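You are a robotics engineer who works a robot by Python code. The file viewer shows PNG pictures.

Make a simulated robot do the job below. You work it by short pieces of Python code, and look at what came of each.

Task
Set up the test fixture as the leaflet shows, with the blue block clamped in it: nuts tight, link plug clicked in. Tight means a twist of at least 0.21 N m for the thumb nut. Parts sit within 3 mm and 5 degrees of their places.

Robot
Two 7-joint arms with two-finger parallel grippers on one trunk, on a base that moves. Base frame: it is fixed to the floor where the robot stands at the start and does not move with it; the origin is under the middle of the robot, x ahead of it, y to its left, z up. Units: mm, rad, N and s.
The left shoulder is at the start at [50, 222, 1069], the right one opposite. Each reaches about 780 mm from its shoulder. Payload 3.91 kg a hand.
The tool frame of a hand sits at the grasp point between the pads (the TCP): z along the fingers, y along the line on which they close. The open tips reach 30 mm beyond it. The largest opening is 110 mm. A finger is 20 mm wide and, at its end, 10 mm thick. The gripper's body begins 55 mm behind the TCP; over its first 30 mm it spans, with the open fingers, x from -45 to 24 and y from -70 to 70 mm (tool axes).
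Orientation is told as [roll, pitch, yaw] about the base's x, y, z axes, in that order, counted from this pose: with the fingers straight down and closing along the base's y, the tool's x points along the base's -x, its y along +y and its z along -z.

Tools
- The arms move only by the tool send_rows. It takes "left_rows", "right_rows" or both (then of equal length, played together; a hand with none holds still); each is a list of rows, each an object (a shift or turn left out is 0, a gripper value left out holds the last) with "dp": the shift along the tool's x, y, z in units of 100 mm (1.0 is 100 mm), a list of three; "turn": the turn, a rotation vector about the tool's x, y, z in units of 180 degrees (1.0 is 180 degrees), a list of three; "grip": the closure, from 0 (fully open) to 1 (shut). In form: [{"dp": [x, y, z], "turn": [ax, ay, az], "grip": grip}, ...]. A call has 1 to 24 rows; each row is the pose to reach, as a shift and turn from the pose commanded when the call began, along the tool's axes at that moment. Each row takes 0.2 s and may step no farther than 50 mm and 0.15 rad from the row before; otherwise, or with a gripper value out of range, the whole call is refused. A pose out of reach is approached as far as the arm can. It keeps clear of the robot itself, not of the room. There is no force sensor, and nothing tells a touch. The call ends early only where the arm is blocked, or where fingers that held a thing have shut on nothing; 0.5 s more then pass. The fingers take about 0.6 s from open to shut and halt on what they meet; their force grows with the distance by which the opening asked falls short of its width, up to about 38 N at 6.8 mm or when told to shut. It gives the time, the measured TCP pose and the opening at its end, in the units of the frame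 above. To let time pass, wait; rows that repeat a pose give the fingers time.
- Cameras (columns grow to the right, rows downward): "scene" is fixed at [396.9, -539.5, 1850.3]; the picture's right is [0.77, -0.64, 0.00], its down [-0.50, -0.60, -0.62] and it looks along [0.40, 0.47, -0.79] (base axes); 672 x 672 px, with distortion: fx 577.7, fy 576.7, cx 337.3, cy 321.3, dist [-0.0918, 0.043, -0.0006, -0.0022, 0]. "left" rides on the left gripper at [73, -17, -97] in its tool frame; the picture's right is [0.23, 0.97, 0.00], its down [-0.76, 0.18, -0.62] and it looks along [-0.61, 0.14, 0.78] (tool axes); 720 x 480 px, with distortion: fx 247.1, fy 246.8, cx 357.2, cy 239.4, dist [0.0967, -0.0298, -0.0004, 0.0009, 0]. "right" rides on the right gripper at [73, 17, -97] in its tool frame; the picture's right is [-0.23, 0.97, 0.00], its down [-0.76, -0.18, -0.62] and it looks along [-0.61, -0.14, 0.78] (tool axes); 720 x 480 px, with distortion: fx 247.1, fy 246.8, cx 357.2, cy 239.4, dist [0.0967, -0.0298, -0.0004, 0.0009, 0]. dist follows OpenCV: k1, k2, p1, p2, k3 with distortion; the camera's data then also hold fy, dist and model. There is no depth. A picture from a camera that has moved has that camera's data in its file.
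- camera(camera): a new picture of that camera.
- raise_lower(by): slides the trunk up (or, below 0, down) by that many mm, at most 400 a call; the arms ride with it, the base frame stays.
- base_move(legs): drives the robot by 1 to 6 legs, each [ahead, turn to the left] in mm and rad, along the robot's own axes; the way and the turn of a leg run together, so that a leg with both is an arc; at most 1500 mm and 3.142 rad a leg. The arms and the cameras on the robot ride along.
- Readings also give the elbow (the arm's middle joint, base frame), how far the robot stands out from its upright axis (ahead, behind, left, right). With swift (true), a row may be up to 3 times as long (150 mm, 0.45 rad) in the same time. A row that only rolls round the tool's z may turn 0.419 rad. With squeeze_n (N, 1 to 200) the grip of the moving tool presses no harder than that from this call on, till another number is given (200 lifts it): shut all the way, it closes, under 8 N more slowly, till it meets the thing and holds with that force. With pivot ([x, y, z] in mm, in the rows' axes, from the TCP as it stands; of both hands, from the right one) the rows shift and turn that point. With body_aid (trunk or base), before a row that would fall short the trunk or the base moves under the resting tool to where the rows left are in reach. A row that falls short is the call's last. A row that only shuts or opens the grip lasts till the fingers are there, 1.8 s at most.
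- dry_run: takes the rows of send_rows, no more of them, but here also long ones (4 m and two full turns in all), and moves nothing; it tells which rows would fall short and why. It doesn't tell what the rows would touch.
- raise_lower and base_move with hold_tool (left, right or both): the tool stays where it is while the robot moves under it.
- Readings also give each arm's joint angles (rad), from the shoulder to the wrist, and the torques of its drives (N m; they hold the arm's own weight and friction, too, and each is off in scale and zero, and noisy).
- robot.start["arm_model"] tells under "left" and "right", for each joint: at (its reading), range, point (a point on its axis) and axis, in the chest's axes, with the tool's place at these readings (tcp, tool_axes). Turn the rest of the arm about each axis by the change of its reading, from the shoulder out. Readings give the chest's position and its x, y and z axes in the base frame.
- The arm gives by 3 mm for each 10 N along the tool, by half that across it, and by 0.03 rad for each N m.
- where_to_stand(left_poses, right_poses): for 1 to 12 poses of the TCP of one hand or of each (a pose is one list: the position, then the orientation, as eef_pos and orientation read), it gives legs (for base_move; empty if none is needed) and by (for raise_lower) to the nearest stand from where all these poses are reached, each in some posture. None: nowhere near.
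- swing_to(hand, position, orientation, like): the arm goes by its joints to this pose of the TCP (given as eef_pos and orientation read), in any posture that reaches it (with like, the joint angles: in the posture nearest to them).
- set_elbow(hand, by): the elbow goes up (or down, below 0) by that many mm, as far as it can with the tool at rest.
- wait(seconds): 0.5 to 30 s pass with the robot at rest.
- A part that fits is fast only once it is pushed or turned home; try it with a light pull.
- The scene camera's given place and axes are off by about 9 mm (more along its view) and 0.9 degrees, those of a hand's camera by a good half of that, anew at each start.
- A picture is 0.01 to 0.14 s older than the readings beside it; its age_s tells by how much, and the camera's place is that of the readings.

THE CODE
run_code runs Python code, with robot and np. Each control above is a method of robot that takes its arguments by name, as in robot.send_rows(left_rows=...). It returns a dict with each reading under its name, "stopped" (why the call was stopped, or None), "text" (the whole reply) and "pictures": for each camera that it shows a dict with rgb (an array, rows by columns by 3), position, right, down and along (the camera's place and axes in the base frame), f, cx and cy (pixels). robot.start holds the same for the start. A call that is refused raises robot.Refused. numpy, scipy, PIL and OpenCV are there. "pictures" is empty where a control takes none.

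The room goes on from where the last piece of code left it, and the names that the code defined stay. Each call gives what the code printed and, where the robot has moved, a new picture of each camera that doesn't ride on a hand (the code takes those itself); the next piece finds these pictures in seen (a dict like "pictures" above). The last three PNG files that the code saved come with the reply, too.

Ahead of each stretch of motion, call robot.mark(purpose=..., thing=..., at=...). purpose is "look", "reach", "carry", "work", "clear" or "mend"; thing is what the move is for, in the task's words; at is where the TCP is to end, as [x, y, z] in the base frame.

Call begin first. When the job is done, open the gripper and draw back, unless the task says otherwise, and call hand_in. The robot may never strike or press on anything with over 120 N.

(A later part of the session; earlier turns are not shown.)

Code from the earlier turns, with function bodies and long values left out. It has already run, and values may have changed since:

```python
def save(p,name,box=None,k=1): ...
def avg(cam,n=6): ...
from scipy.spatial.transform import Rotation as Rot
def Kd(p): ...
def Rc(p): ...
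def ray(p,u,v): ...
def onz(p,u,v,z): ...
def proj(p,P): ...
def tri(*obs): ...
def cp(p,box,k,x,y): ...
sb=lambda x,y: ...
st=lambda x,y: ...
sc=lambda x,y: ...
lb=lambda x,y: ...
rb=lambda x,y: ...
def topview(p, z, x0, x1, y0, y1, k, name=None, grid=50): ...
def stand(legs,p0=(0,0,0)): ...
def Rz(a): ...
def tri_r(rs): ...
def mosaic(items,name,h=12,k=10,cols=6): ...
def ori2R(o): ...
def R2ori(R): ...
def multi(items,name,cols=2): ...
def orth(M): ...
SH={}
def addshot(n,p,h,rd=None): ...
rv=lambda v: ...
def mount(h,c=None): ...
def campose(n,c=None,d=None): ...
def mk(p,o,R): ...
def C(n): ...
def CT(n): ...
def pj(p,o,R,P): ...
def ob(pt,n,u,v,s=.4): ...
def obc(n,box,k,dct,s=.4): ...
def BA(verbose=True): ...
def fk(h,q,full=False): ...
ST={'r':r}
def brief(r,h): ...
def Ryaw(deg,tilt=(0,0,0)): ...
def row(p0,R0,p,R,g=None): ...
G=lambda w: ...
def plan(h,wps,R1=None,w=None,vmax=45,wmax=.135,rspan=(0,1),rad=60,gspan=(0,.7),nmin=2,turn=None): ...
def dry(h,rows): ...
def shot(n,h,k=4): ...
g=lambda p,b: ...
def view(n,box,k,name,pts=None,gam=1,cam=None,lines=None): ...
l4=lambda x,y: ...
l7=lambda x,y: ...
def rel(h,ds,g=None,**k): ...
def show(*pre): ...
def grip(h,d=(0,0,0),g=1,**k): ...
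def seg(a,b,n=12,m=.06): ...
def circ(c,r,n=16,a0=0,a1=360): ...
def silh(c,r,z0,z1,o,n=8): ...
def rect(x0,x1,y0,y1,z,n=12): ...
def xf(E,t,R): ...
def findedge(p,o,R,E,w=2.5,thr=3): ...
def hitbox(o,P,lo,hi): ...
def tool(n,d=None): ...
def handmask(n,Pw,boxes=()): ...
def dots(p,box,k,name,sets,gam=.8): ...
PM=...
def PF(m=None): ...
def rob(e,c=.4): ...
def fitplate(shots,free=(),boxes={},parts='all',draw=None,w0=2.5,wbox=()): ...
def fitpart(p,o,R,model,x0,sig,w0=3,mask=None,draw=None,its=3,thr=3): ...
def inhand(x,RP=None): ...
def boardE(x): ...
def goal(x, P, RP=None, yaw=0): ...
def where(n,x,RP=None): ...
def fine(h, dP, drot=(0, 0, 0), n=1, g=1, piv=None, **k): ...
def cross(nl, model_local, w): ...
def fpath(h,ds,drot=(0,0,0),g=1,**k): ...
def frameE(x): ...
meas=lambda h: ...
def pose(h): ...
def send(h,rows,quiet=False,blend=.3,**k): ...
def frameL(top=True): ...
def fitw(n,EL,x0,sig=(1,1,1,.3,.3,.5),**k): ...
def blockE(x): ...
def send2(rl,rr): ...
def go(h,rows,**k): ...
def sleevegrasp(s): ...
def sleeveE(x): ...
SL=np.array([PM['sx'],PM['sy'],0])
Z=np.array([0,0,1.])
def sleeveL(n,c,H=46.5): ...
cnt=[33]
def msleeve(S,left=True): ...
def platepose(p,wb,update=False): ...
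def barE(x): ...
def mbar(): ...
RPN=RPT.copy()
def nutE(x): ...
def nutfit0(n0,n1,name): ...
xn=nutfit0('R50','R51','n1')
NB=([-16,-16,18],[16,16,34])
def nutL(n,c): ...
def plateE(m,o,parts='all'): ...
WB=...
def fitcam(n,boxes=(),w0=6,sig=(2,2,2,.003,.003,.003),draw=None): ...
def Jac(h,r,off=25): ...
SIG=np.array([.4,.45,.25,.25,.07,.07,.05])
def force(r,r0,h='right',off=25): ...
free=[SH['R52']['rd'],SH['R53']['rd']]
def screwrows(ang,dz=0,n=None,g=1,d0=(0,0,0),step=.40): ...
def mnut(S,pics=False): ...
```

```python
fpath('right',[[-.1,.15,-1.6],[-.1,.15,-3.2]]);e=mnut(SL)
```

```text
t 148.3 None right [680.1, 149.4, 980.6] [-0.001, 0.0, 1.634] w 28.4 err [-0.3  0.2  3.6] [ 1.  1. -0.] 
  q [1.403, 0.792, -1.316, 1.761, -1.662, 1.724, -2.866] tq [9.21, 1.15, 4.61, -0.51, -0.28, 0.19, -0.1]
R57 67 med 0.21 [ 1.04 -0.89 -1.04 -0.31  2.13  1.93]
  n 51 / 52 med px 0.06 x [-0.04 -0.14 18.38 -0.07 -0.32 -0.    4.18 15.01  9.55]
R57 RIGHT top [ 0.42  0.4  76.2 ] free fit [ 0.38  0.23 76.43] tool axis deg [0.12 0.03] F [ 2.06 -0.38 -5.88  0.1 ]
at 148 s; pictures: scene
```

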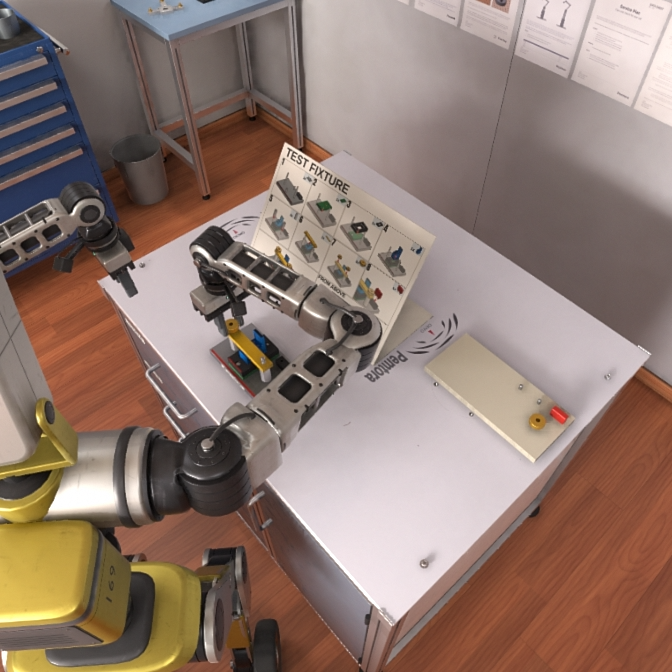

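```python
robot.mark(purpose='work',thing='first thumb nut',at=[680.5,149,976])
send('right',screwrows(.4),blend=0);print(force(ST['r'],free))
if abs(ST['r']['right_joint torques'][6])<.2:
    send('right',screwrows(2.0),blend=0)
e=mnut(SL,True)
```

```text
t 149.1 None right [680.2, 149.3, 980.5] [0.0, -0.002, 1.234] w 28.4 err [-0.1  0.   2.4] [ 3.  1. -0.] 
  q [1.422, 0.796, -1.339, 1.763, -1.651, 1.712, -2.464] tq [8.68, 0.36, 4.65, 0.45, 0.42, 0.27, -0.05]
[-1.02 -1.85 -5.16  0.06]
t 150.5 None right [680.8, 148.0, 979.1] [0.001, -0.001, -0.761] w 28.4 err [ 0.5 -1.3  1. ] [1. 0. 5.] 
  q [1.368, 0.787, -1.269, 1.763, -1.682, 1.754, -0.473] tq [8.58, -0.02, 4.59, 1.51, 0.4, -0.3, 0.03]
R58 81 med 0.12 [-0.38  0.38  0.37 -0.18 -1.27  2.04]
  n 48 / 52 med px 0.07 x [ 0.27 -0.03 17.78 -0.21 -0.73 -0.    4.21 15.02  9.53]
R58 RIGHT top [-0.08  0.01 76.63] free fit [-0.32  0.46 77.46] tool axis deg [-0.15  0.03] F [-2.21  0.46 -6.21  0.  ]
at 151 s; pictures: scene, a.png, b.png
```

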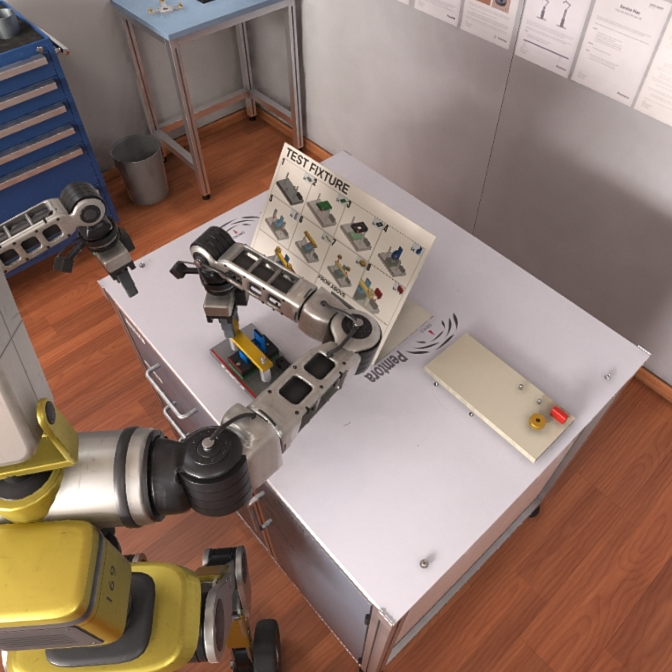

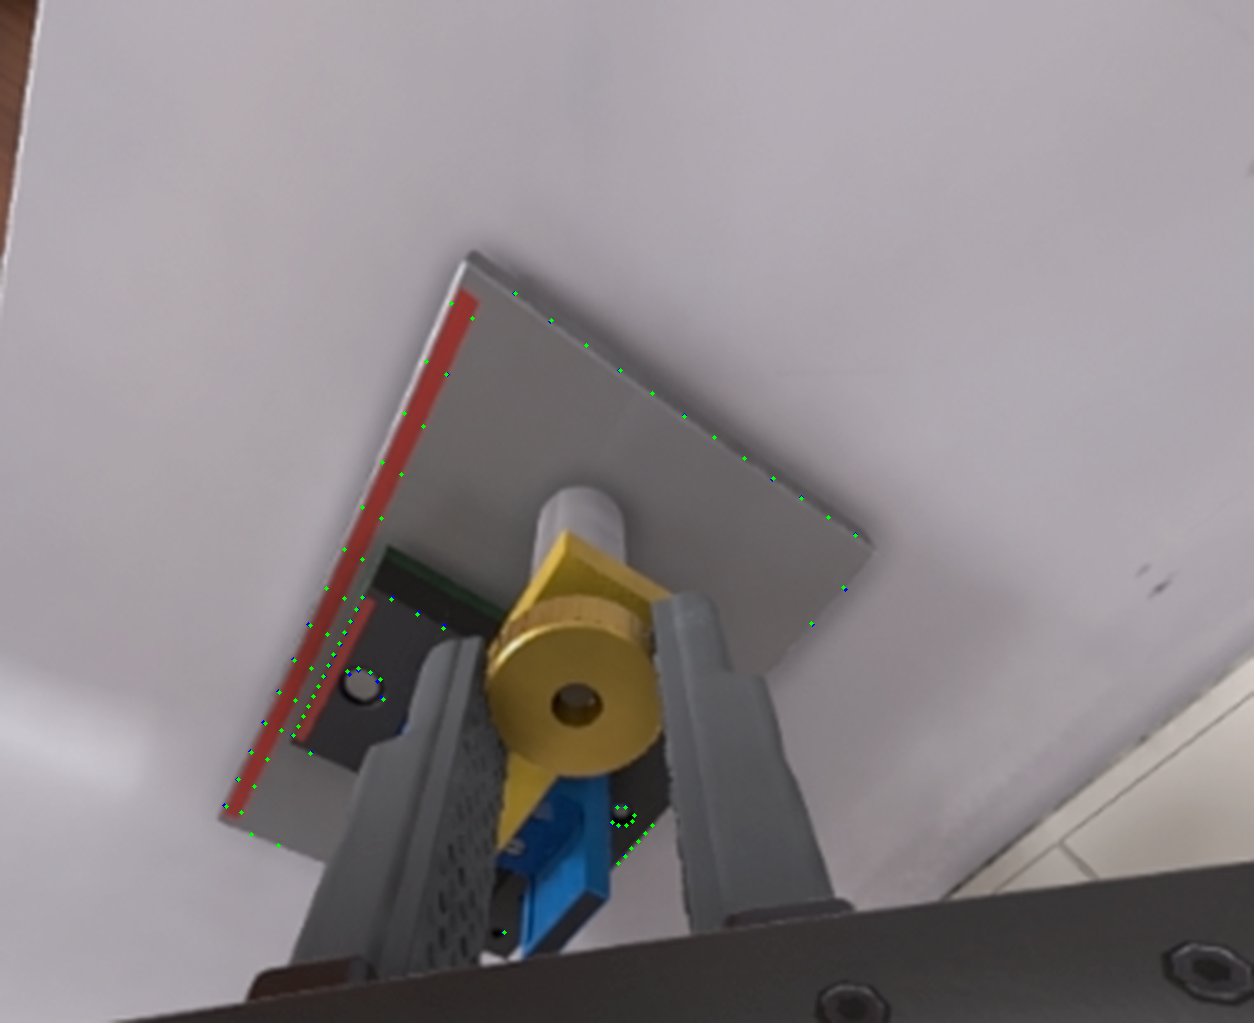

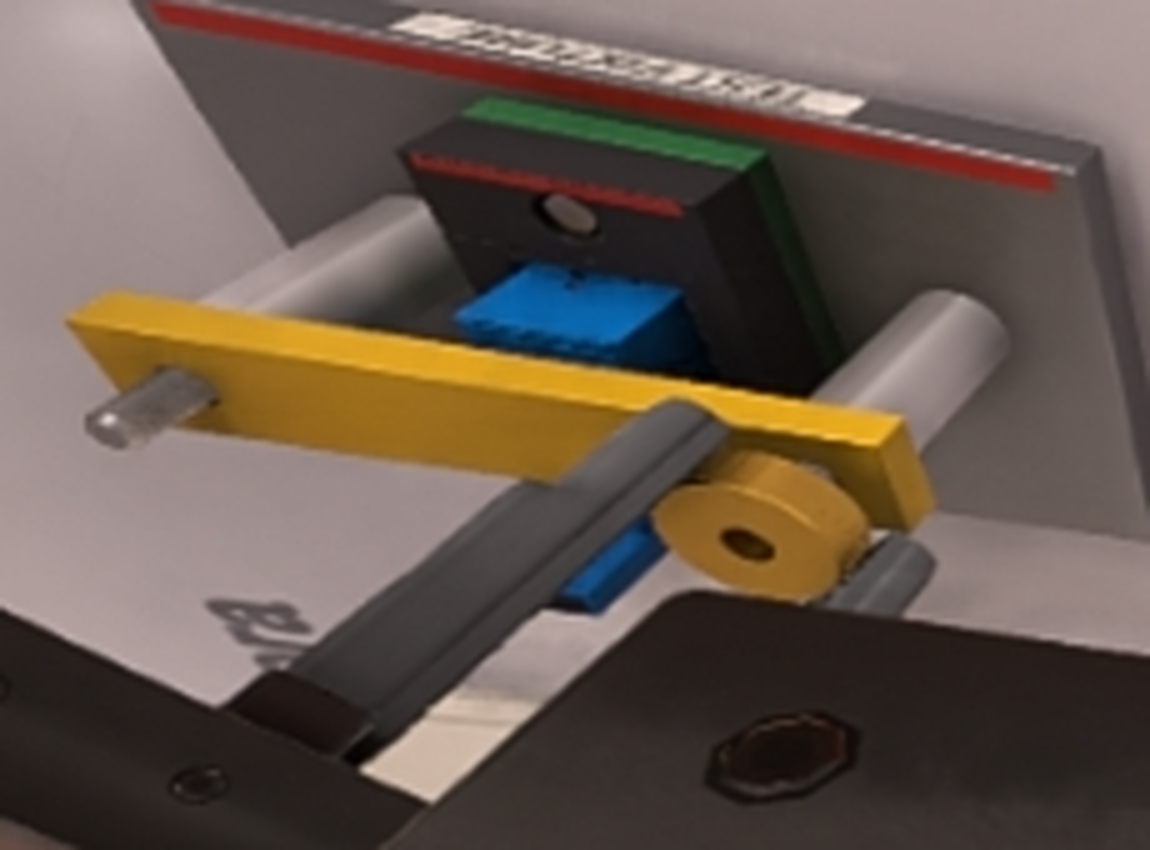

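```python
def nuth(nl,S,z0,idx=None,draw=None):
    fitplate([nl],wbox=WB);E=nutL(nl,S+z0*Z)
    if idx is not None:E=E[idx]
    x=fitw(nl,E,np.r_[S+z0*Z+[0,-.3,0],0,0,0],(.02,.02,3,.01,.01,.01),w0=2.5,draw=draw);return x[2]
print(nuth('L57',SL,76.3,list(range(0,10))),nuth('L58',SL,76,list(range(4,10))),nuth('L58',SL,76))
send('right',screwrows(3.3,-.4),blend=0);e=mnut(SL,True);print(nuth('L59',SL,75.5))
```

```text
L57 97 med px 0.33 [-0.28  0.09  0.08 -0.01  0.36 -0.4 ]
  n 10 / 10 med px 0.24 x [-8.03 51.87 76.74 -0.    0.   -0.  ]
L58 99 med px 0.31 [-0.59 -0.   -0.1   0.24  0.56 -0.79]
  n 5 / 6 med px 0.03 x [-8.02 51.87 76.37 -0.   -0.    0.  ]
L58 99 med px 0.31 [-0.59 -0.   -0.1   0.24  0.56 -0.79]
  n 51 / 60 med px 0.22 x [-8.02 51.87 76.64 -0.   -0.    0.  ]
76.74291156631945 76.36900451533923 76.63597097902777
t 152.8 None right [681.3, 149.3, 979.0] [-0.001, -0.002, 2.223] w 28.4 err [1.  0.  1.3] [3. 2. 6.] 
  q [1.272, 0.763, -1.141, 1.765, -1.745, 1.82, 2.815] tq [9.07, 1.71, 4.72, 0.11, -0.18, 0.3, 0.04]
R59 71 med 0.24 [-0.28 -1.08 -0.63 -1.36  0.39 -0.53]
  n 50 / 52 med px 0.07 x [-0.   -0.13 18.44  0.24 -0.81  0.    4.23 15.01  9.5 ]
R59 RIGHT top [-0.04  0.47 75.28] free fit [ 0.04  0.27 75.45] tool axis deg [ 0.06 -0.06] F [ 1.48 -1.18 -5.42 -0.02]
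L59 102 med px 0.32 [-0.53  0.05 -0.11  0.08  0.55 -0.62]
  n 52 / 60 med px 0.23 x [-8.02 51.87 75.9  -0.   -0.   -0.  ]
75.9037803309809
at 153 s; pictures: scene, a.png, b.png
```

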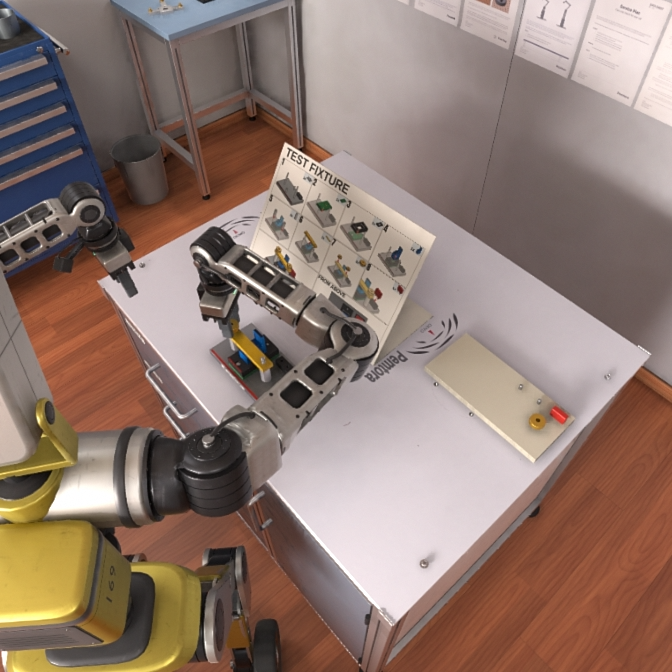

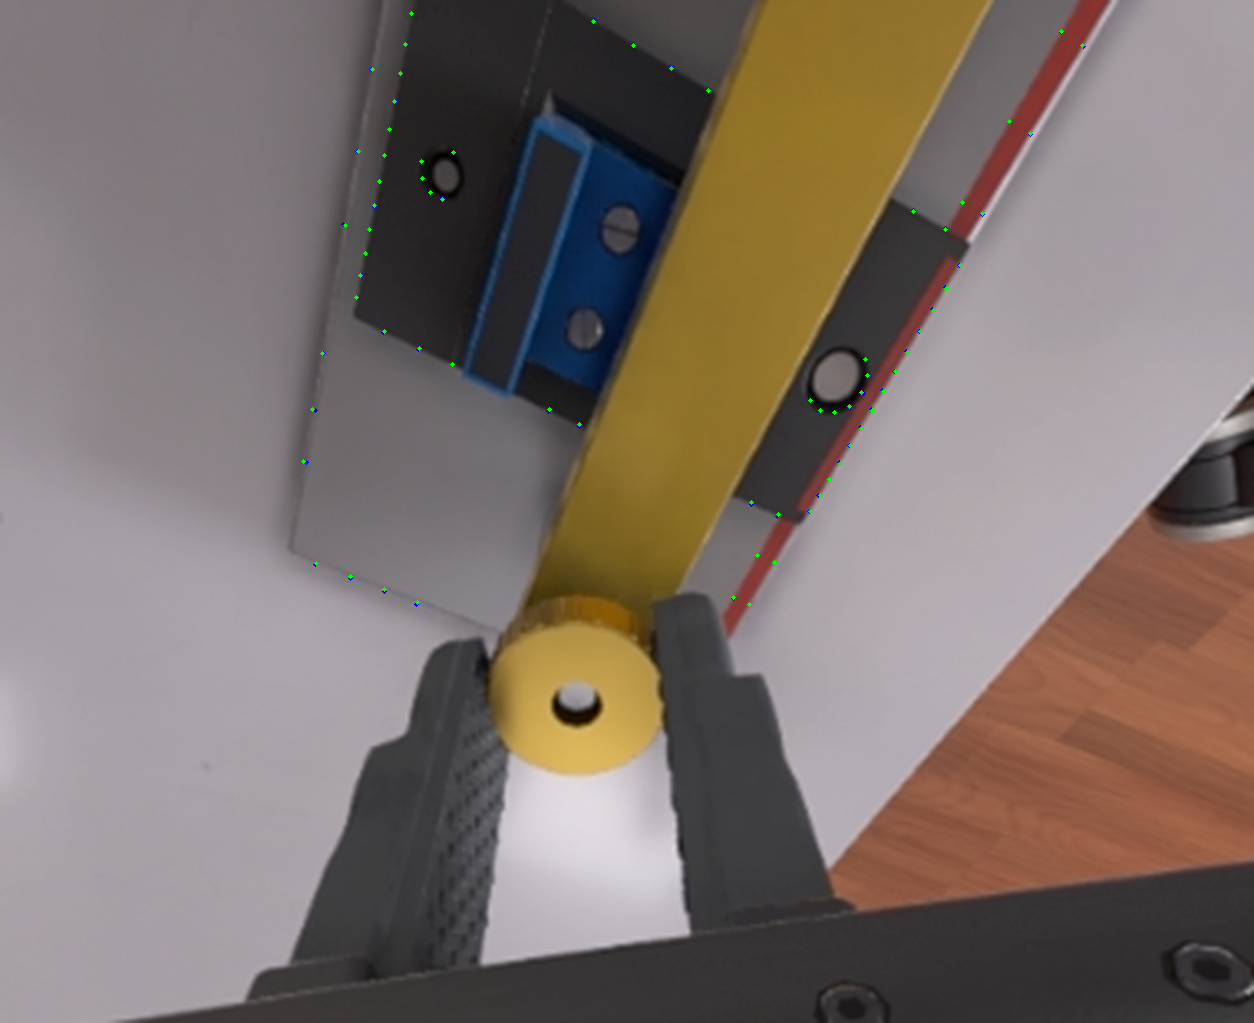

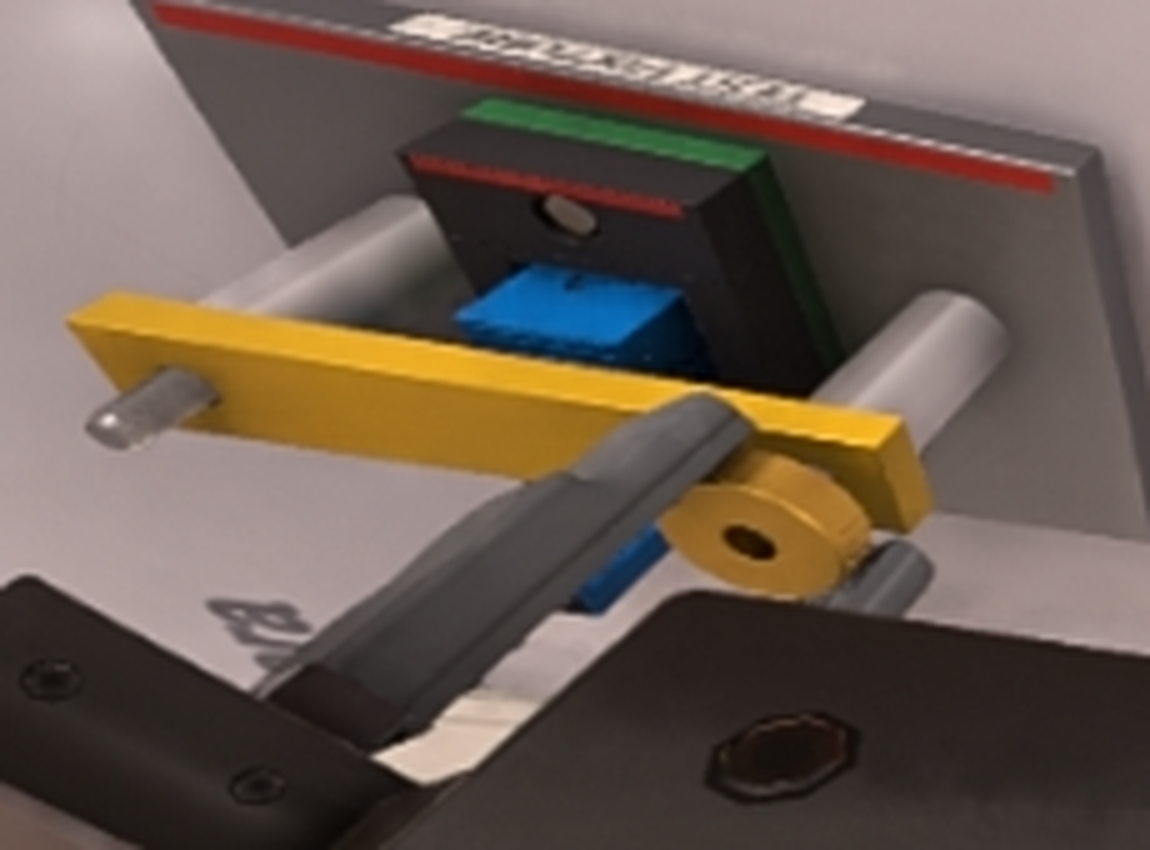

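```python
def unwind(ang=5.7,up=0,d=(0,0),w=38):
    _,R0=pose('right');dp=(R0.T@np.array([0,0,up])/100).tolist()
    rows=([dict(dp=dp,grip=1)] if up else [])+[dict(dp=dp,grip=G(w))]+screwrows(-ang,0,g=G(w),d0=[d[0],d[1],up])
    return send('right',rows,blend=0)
def centre(S,z):
    n='R%d'%cnt[0];nl='L%d'%cnt[0];cnt[0]+=1;shot(n,'right');shot(nl,'left');fitcam(n,[NB]);t_,R_=tool(n);tp,Rp=PF()
    x0=xn.copy();x0[:3]=R_.T@(tp+Rp@(S+z*Z)-t_);x=fitpart(SH[n]['p'],*mount('right'),nutE,x0,[2,2,.5,.1,.1,.01,.3,.02,.2],w0=4,its=4)
    off=R_@np.r_[x[:2]-[-.15,-.18],0];print('nut in tool',x[:3],'world offset',off);return off
unwind(up=2.5);off=centre(SL,75.6);print(force(ST['r'],free),nuth('L60',SL,75.8))
```

```text
t 156.8 None right [680.0, 147.4, 977.8] [0.001, -0.001, 1.642] w 38.1 err [-0.3 -1.9 -2.4] [2. 3. 8.] 
  q [1.407, 0.798, -1.323, 1.766, -1.66, 1.719, -2.871] tq [10.96, 0.96, 6.58, 0.23, 0.12, -0.04, -0.09]
R60 63 med 0.2 [ 0.99 -0.15 -0.46 -0.35  0.96  1.27]
  n 52 / 52 med px 0.06 x [-0.66 -0.13 18.07 -0.04 -0.1  -0.    4.18 15.02  9.53]
nut in tool [-0.66 -0.13 18.07] world offset [-0.08  0.5   0.  ]
L60 102 med px 0.32 [-0.64 -0.01 -0.13  0.16  0.66 -0.85]
  n 45 / 60 med px 0.2 x [-8.02 51.87 75.88 -0.   -0.    0.  ]
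[-0.02 -0.08 -0.12  0.09] 75.8837865333654
at 157 s; pictures: scene
```

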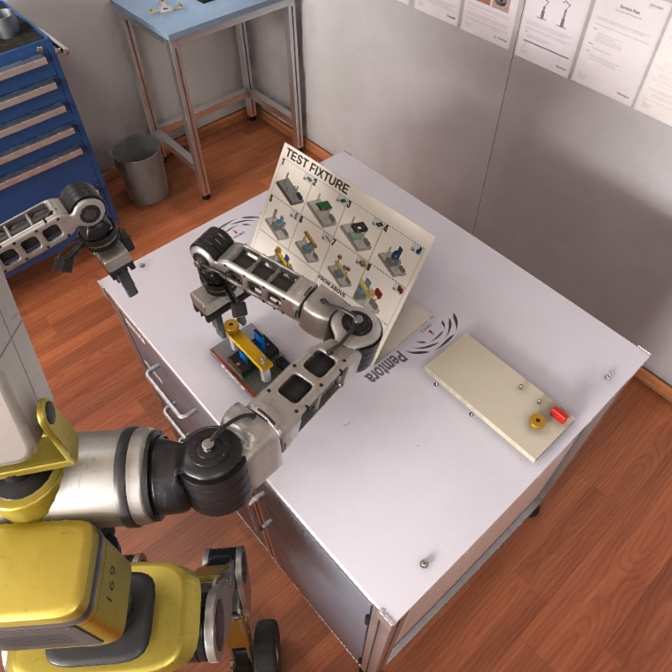

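```python
def stroke(ang=5.7,d=(0,0,0),sq=10):
    _,R0=pose('right');d=np.array(d,float);dp=(R0.T@d/100).tolist()
    rows=([dict(dp=dp)] if np.linalg.norm(d)>.3 else [])+[dict(dp=dp if np.linalg.norm(d)>.3 else [0,0,0],grip=1)]+screwrows(ang,-1.25*ang/6.283-.2,d0=d if np.linalg.norm(d)>.3 else np.zeros(3))
    return send('right',rows,blend=0,squeeze_n=sq)
stroke(d=off);print(force(ST['r'],free));shot('L61','left');print(nuth('L61',SL,74.8,draw=((120,200,200,270),10,'b.png')));cnt[0]=62
```

```text
t 161.2 None right [679.5, 149.2, 977.6] [-0.001, -0.002, 2.223] w 29.4 err [-0.7 -0.6 -1.2] [3. 2. 6.] 
  q [1.265, 0.761, -1.136, 1.765, -1.749, 1.822, 2.817] tq [11.32, 0.94, 6.26, 0.35, -0.01, 0.02, 0.01]
[ 0.42 -0.18 -0.37  0.  ]
L61 104 med px 0.32 [-0.59  0.   -0.1   0.13  0.63 -0.81]
  n 48 / 60 med px 0.19 x [-8.02 51.87 74.81 -0.   -0.    0.  ]
74.8080188972866
at 161 s; pictures: scene, b.png
```

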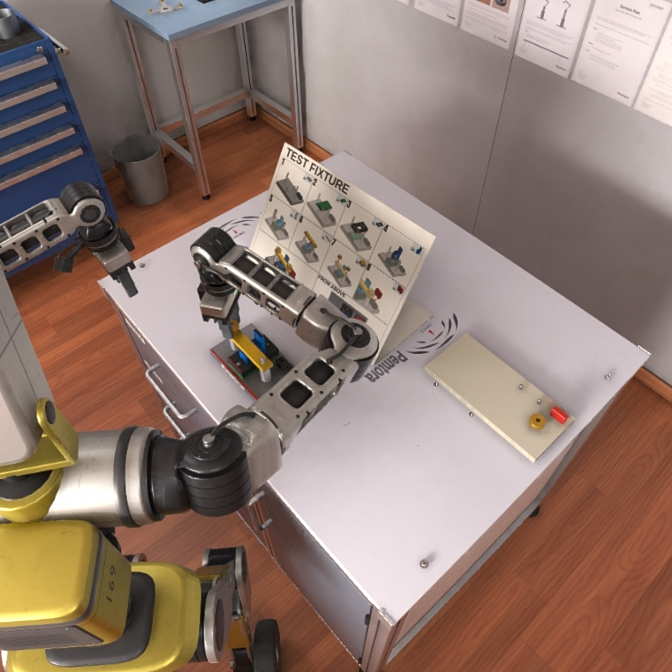

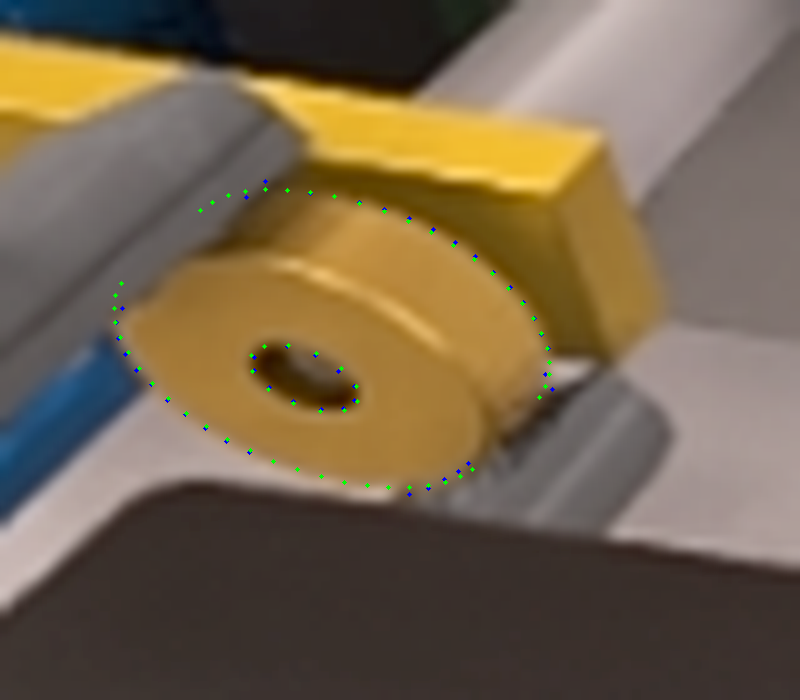

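```python
def hl(S,z,box=(120,200,200,270)):
    nl='L%d'%cnt[0];cnt[0]+=1;shot(nl,'left');h=nuth(nl,S,z,draw=(box,10,'b.png'));print('HEIGHT',round(h,2),'F',force(ST['r'],free));return h
unwind();off=centre(SL,74.5);stroke(d=off);h=hl(SL,73.7)
```

```text
t 165.1 None right [679.3, 148.2, 977.4] [0.0, -0.004, 1.644] w 38.0 err [-0.9 -1.6 -1.4] [ 5.  2. 10.] 
  q [1.421, 0.799, -1.344, 1.768, -1.651, 1.703, -2.869] tq [11.95, 0.65, 6.52, 0.33, 0.11, 0.1, -0.04]
R62 61 med 0.19 [ 1.36 -0.26 -0.77 -0.69  1.48  1.54]
  n 51 / 52 med px 0.06 x [-0.17 -1.05 17.95 -0.03 -0.11  0.    4.23 15.01  9.49]
nut in tool [-0.17 -1.05 17.95] world offset [ 0.86  0.08 -0.  ]
t 169.6 None right [679.7, 149.1, 976.8] [0.001, 0.001, 2.22] w 29.2 err [-1.4 -0.8 -0.7] [-1.  2.  3.] 
  q [1.264, 0.757, -1.138, 1.761, -1.752, 1.824, 2.819] tq [12.2, 2.07, 6.47, -0.27, -0.58, 0.08, -0.08]
L63 108 med px 0.32 [-0.58 -0.03 -0.17  0.11  0.6  -0.79]
  n 48 / 60 med px 0.15 x [-8.02 51.87 73.54 -0.   -0.   -0.  ]
HEIGHT 73.54 F [3.29 0.43 0.12 0.09]
at 170 s; pictures: scene, b.png
```

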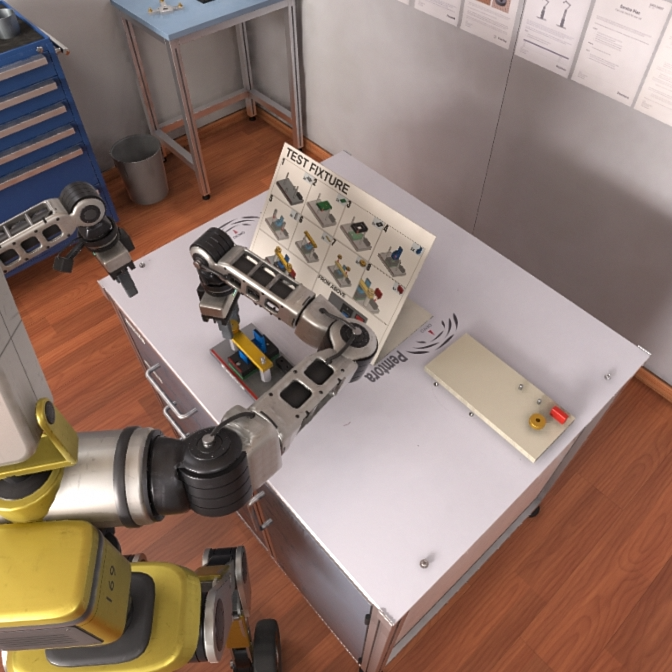

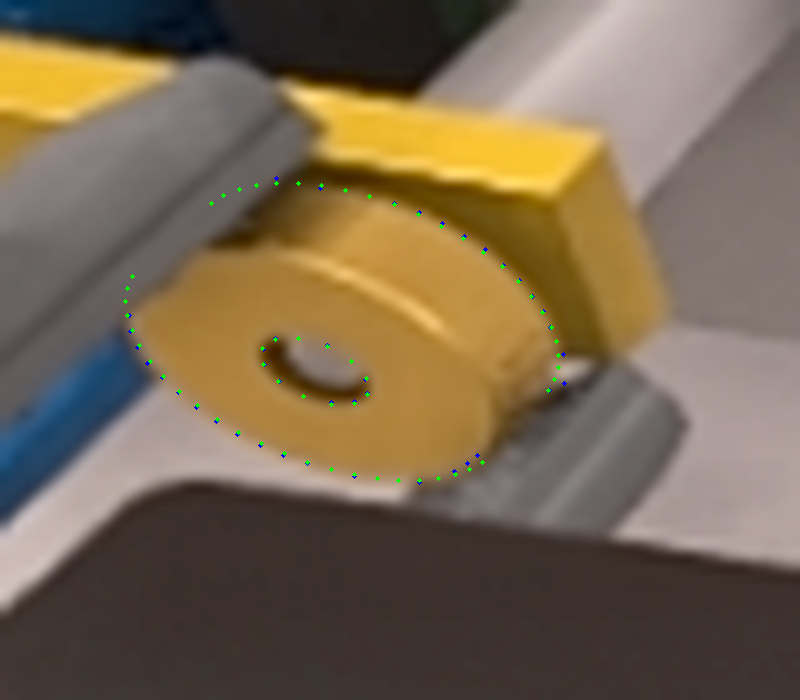

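```python
def tq7(): return ST['r']['right_joint torques'][6]
def plateyaw():
    shot('Lx','left',2);SH['Lx']['t']=SH['L63']['t'];SH['Lx']['R']=SH['L63']['R'];SH['Lx']['d']=SH['L63']['d']
    o,R=campose('Lx');E=plateE(PM,o,['stripe']);uv,nn,ok=findedge(SH['Lx']['p'],o,R,E,2.5);e=((uv-pj(SH['Lx']['p'],o,R,E[:,:3]))*nn).sum(1)
    return float(np.median(np.where(ok,np.abs(e),3)))
unwind(d=(-.45,0));off=centre(SL,73.3)
tot=1.2;stroke(1.2);print(tot,tq7(),plateyaw())
while tot<5.6 and tq7()<.12 and plateyaw()<1.2:
    a_=min(.8,5.7-tot);send('right',screwrows(a_,-.2*a_),blend=0,quiet=True);tot+=a_;print(round(tot,2),tq7(),force(ST['r'],free))
h=hl(SL,72.5)
```

```text
t 173.5 None right [680.3, 147.8, 975.1] [0.001, 0.001, 1.642] w 38.3 err [-0.4 -2.1 -2.4] [-0.  2.  8.] 
  q [1.412, 0.798, -1.34, 1.763, -1.656, 1.705, -2.873] tq [11.74, 1.32, 6.38, 0.21, 0.01, 0.0, -0.04]
R64 67 med 0.2 [ 0.51 -0.6  -0.11 -0.5   1.19  1.94]
  n 41 / 52 med px 0.08 x [-0.66 -0.24 17.44 -0.04 -0.1  -0.    3.53 15.02  9.58]
nut in tool [-0.66 -0.24 17.44] world offset [ 0.02  0.51 -0.  ]
t 175.5 None right [680.2, 147.9, 975.0] [0.002, 0.001, 0.438] w 29.4 err [-0.5 -2.  -2.1] [2. 3. 4.] 
  q [1.381, 0.794, -1.299, 1.766, -1.676, 1.728, -1.67] tq [11.49, 0.55, 6.53, 0.25, -0.02, -0.06, 0.01]
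1.2 0.01 0.3402413552783893
2.0 -0.02 [ 0.54 -0.36 -0.44  0.03]
2.8 -0.04 [ 0.91  0.52 -2.19  0.06]
3.6 -0.03 [ 0.25 -0.42 -0.88  0.04]
4.4 0.06 [ 0.23  0.32 -1.03 -0.04]
5.2 0.04 [ 0.15 -0.38  0.23 -0.03]
5.7 -0.02 [ 0.66  0.1  -0.3   0.04]
L65 108 med px 0.31 [-0.65 -0.08 -0.22  0.09  0.67 -0.79]
  n 50 / 60 med px 0.17 x [-8.03 51.87 72.45 -0.   -0.    0.  ]
HEIGHT 72.45 F [ 0.66  0.1  -0.3   0.04]
at 180 s; pictures: scene, b.png
```

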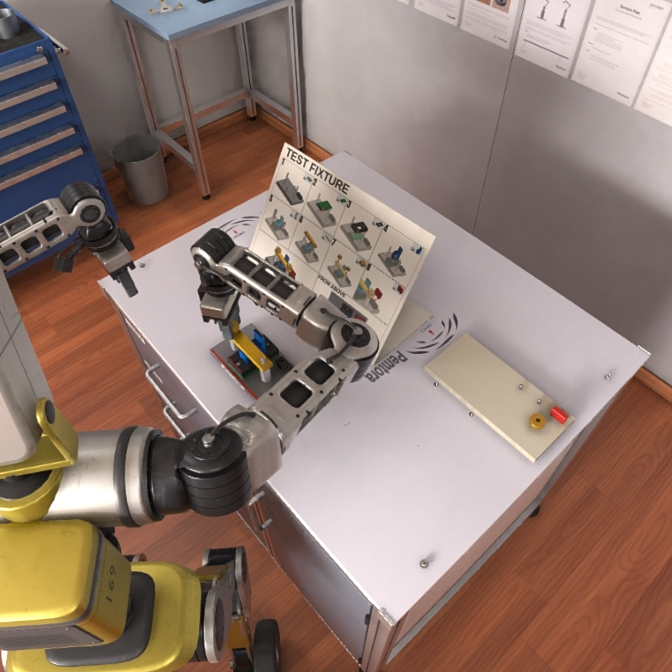

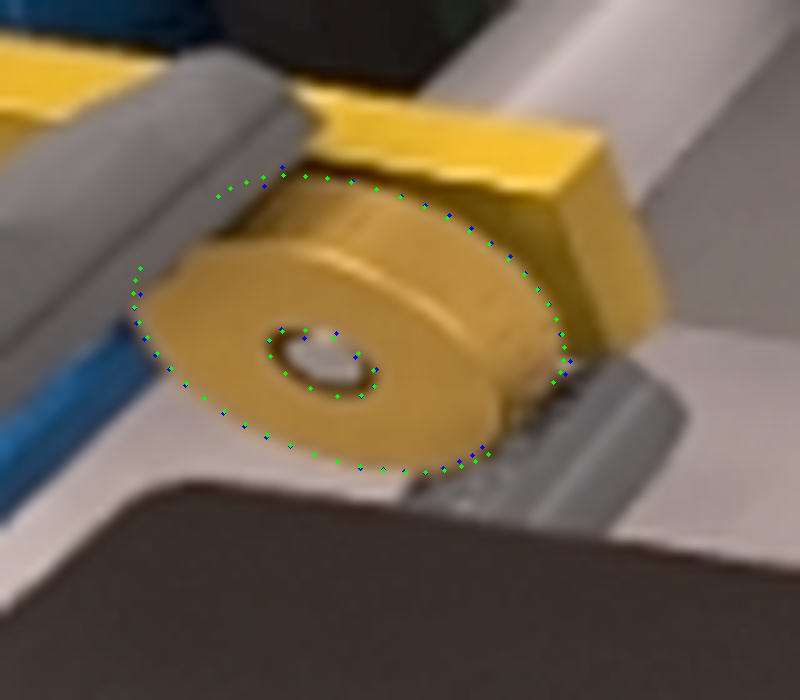

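```python
def unwind(ang=5.7,up=0,d=(0,0,0),w=38):
    _,R0=pose('right');dp=(R0.T@np.array([0,0,up])/100).tolist()
    rows=([dict(dp=dp,grip=1)] if up else [])+[dict(dp=dp,grip=G(w))]+screwrows(-ang,0,g=G(w),d0=[d[0],d[1],up+d[2]])
    return send('right',rows,blend=0)
unwind(d=(0,0,1.3))
tot=.8;stroke(.8);print(tot,tq7(),plateyaw())
while tot<5.6 and tq7()<.12 and plateyaw()<1.2:
    a_=min(.4,5.7-tot);send('right',screwrows(a_,-.2*a_),blend=0,quiet=True);tot+=a_;print(round(tot,2),tq7(),force(ST['r'],free))
h=hl(SL,72);print(plateyaw())
```

```text
t 184.2 None right [680.0, 148.5, 975.8] [0.003, -0.001, 1.643] w 38.3 err [-0.7 -1.4 -1.7] [2. 5. 9.] 
  q [1.401, 0.799, -1.328, 1.766, -1.663, 1.71, -2.873] tq [11.32, 0.23, 5.74, 0.25, -0.01, -0.08, -0.05]
t 185.8 None right [679.9, 148.7, 975.6] [0.0, -0.002, 0.838] w 29.7 err [-0.8 -1.2 -1.5] [2. 0. 4.] 
  q [1.415, 0.799, -1.344, 1.766, -1.656, 1.703, -2.065] tq [11.77, 0.91, 6.37, 0.22, 0.26, -0.03, 0.02]
0.8 0.02 0.7118465670161234
1.2 0.02 [ 0.39 -0.1  -0.39 -0.01]
1.6 0.03 [ 2.    1.68 -0.36 -0.03]
2.0 0.03 [ 1.9   1.74 -0.76 -0.03]
2.4 -0.02 [ 0.51  3.57 -0.8   0.03]
2.8 -0.12 [ 0.1   0.78 -0.96  0.12]
3.2 0.09 [-0.13 -0.11 -0.48 -0.07]
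3.6 0.14 [-0.12 -0.13  0.11 -0.12]
L66 96 med px 0.28 [-0.49 -0.26  0.07  0.06  0.4  -0.91]
  n 19 / 60 med px 0.12 x [-8.02 51.88 71.78  0.   -0.   -0.  ]
HEIGHT 71.78 F [-0.12 -0.13  0.11 -0.12]
0.38535086146402153
at 190 s; pictures: scene, b.png
```

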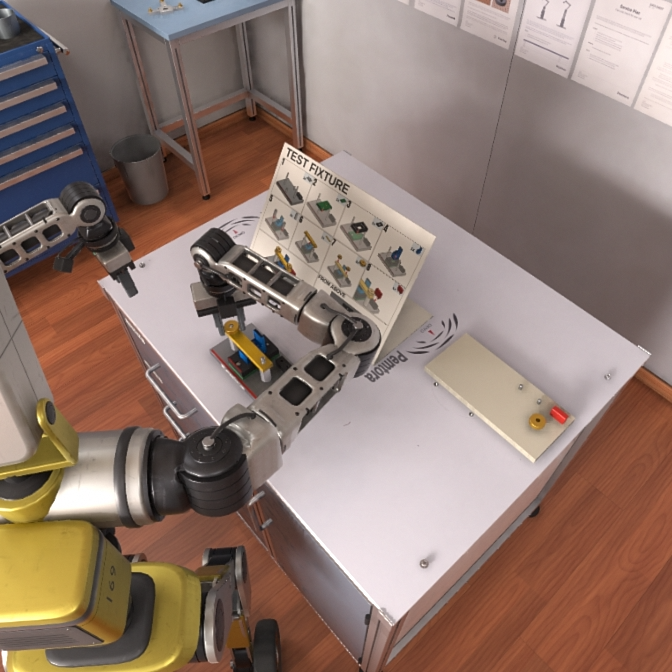

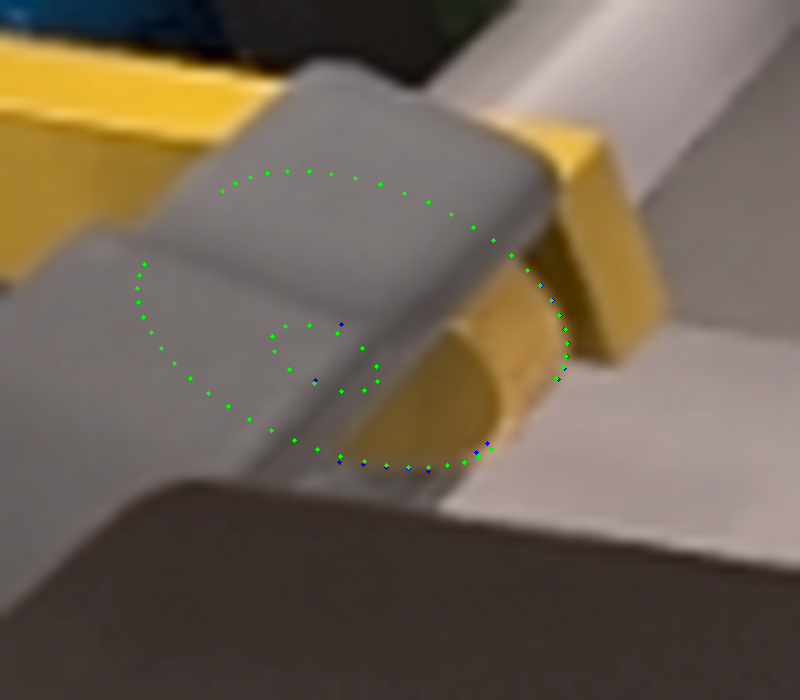

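```python
z7=np.array([s['rd']['right_joint torques'][6] for n,s in SH.items() if s['h']=='right' and s['rd'] is not None]);print('zero',z7.mean(),z7.std(),len(z7))
def tq(n=2):
    v=[tq7()]
    for i in range(n): ST['r']=robot.wait(seconds=.5);v.append(tq7())
    return round(np.mean(v)-z7.mean(),3),v
print(tq());shot('R67','right')
send('right',screwrows(.25,-.05),blend=0,squeeze_n=24);print(tq(),plateyaw());shot('R68','right')
multi([(SH['R67']['p'],(310,160,410,250),7),(SH['R68']['p'],(310,160,410,250),7)],'a.png')
```

```text
zero -0.021269841269841275 0.04191798733097245 63
(np.float64(0.075), [0.14, 0.03, -0.01])
t 192.3 None right [680.0, 147.8, 975.6] [0.0, -0.001, -2.213] w 28.6 err [-0.7 -2.1 -0.9] [-0.  2.  3.] 
  q [1.326, 0.78, -1.225, 1.763, -1.707, 1.77, 0.976] tq [11.21, 0.5, 6.18, 0.22, -0.05, 0.02, 0.05]
(np.float64(0.041), [0.05, 0.0, 0.01]) 0.3554218787575318
at 193 s; pictures: scene, a.png
```

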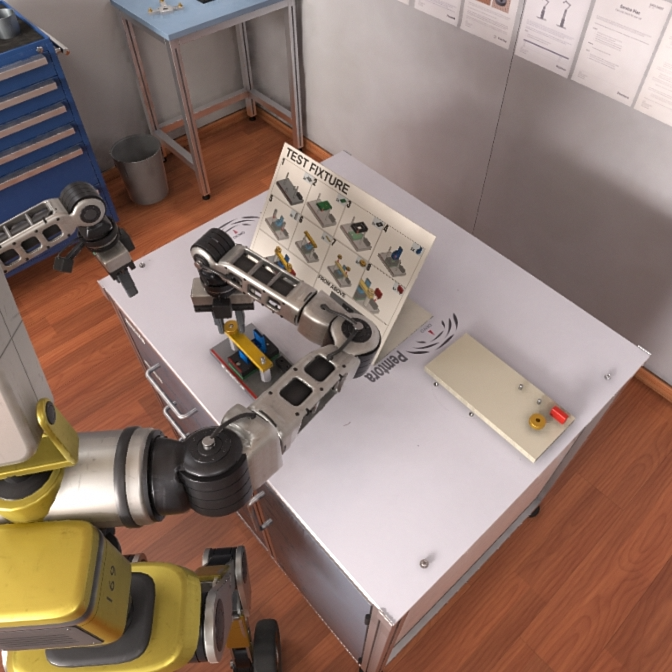

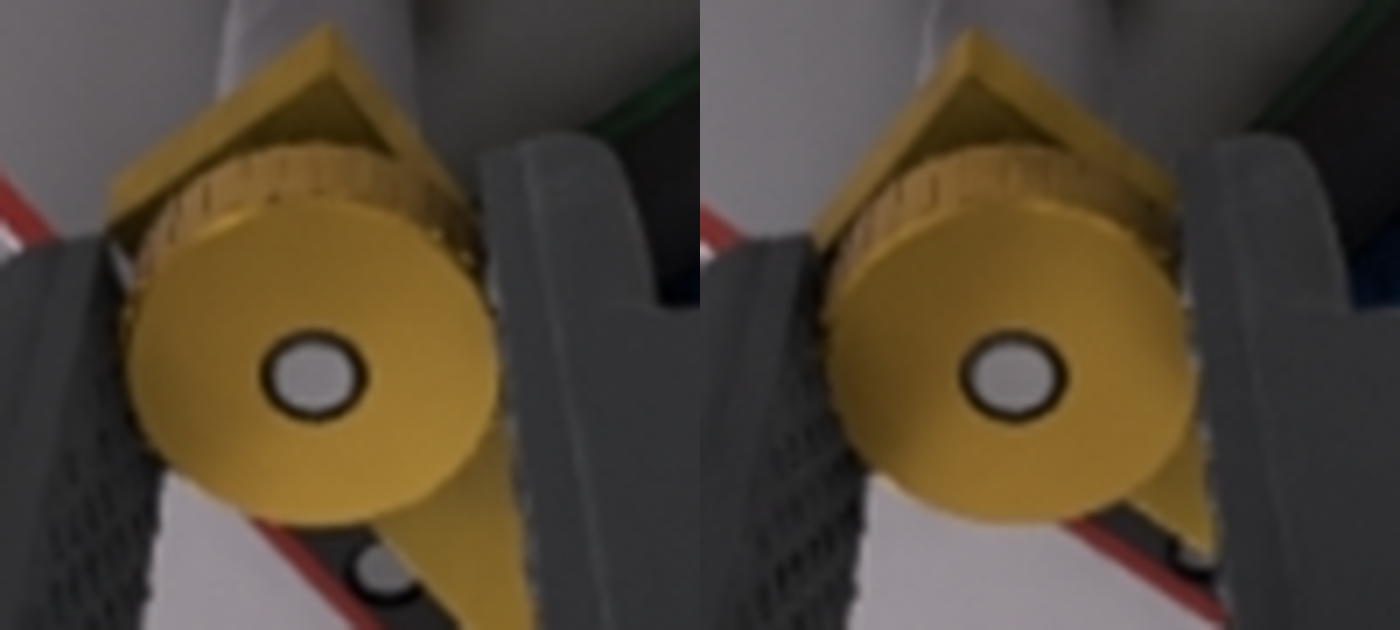

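```python
tot=3.85
while tot<5.65 and tq7()<.16 and plateyaw()<1.2:
    a_=min(.31,5.7-tot);r=send('right',screwrows(a_,-.2*a_),blend=0,quiet=True);tot+=a_
    print(round(tot,2),tq7(),force(r,free),'yaw lag mrad',np.round(Rot.from_matrix(meas('right')[1]@pose('right')[1].T).as_rotvec()[2]*1e3),r['right_grip_width'])
cnt[0]=69;h=hl(SL,71.5);print(plateyaw());shot('R69','right')
multi([(SH['R68']['p'],(310,160,410,250),7),(SH['R69']['p'],(310,160,410,250),7)],'a.png')
```

```text
4.16 0.3 [ 1.39  1.12 -0.34 -0.29] yaw lag mrad 13.0 29.0
L69 96 med px 0.31 [-0.46 -0.17  0.06  0.11  0.35 -0.84]
  n 12 / 60 med px 0.31 x [-8.02 51.87 69.51  0.   -0.    0.  ]
HEIGHT 69.51 F [ 1.39  1.12 -0.34 -0.29]
0.36876547068635823
at 194 s; pictures: scene, b.png, a.png
```

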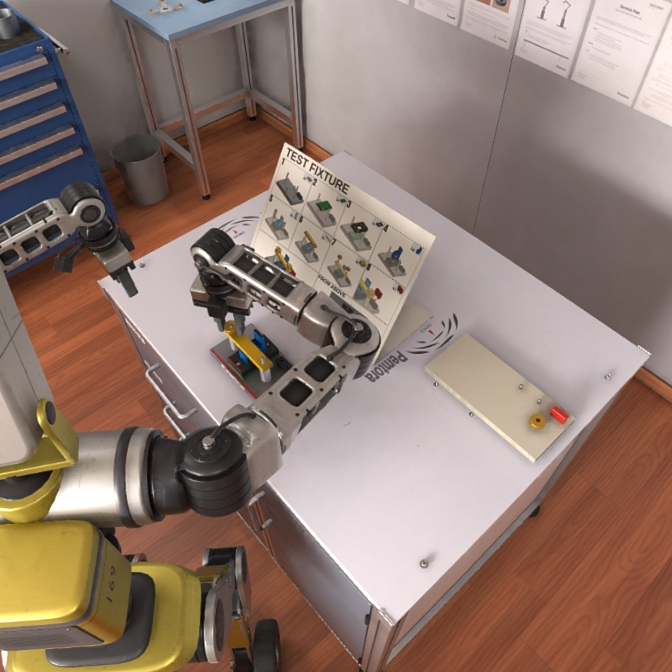

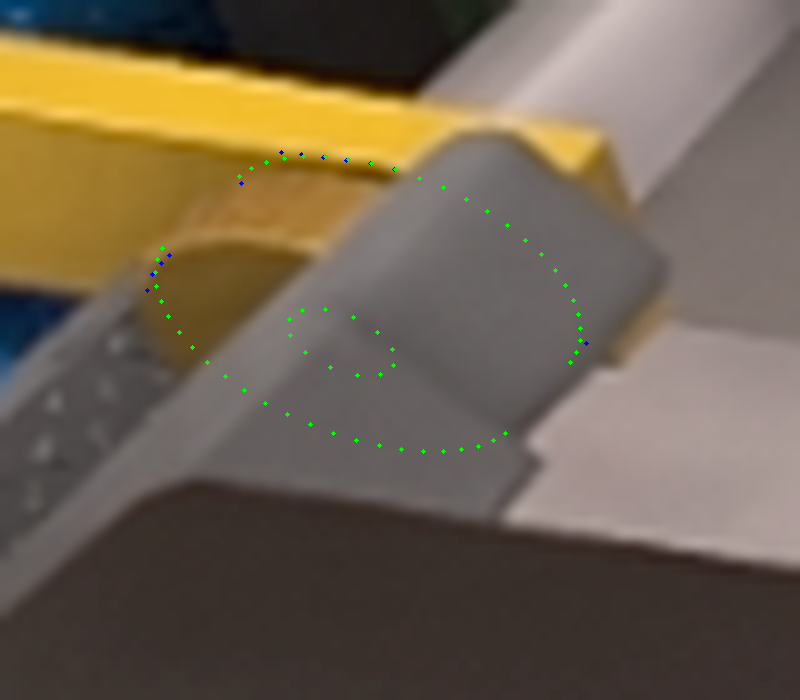

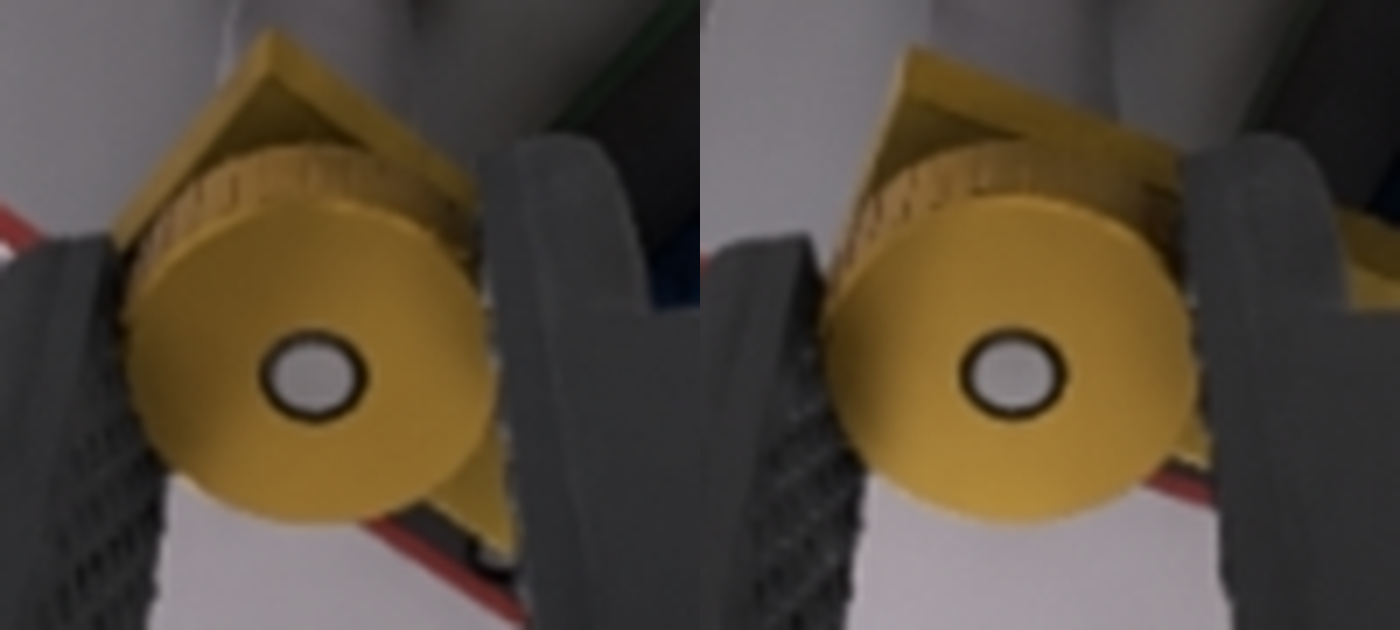

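```python
print(tq(3));print(ST['r']['right_orientation'],ST['r']['right_grip_width'])
```

```text
(np.float64(0.239), [0.3, 0.21, 0.22, 0.14])
[0.001, -0.008, -2.516] 28.7
at 195 s; pictures: scene
```

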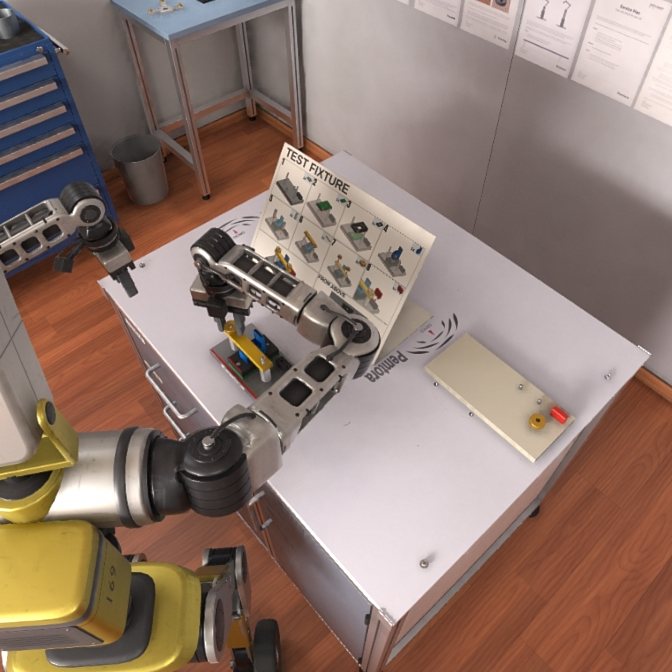

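```python
def nudge(a_,**k):
    r=send('right',screwrows(a_,-.2*a_),blend=0,quiet=True,**k)
    print('turn',round(a_,2),'tq',round(tq7()+.02,2),force(r,free),'lag',np.round(Rot.from_matrix(meas('right')[1]@pose('right')[1].T).as_rotvec()[2]*1e3),'w',r['right_grip_width'],'q7',r['right_joint angles'][6],'plate',round(plateyaw(),2))
shot('R70','right');nudge(.15);shot('R71','right');print(tq(1))
multi([(SH['R70']['p'],(310,160,410,250),7),(SH['R71']['p'],(310,160,410,250),7)],'a.png')
```

```text
turn 0.15 tq 0.21 [-0.09  0.3  -2.6  -0.17] lag 7.0 w 29.1 q7 1.428 plate 0.37
(np.float64(0.176), [0.19, 0.12])
at 197 s; pictures: scene, a.png
```

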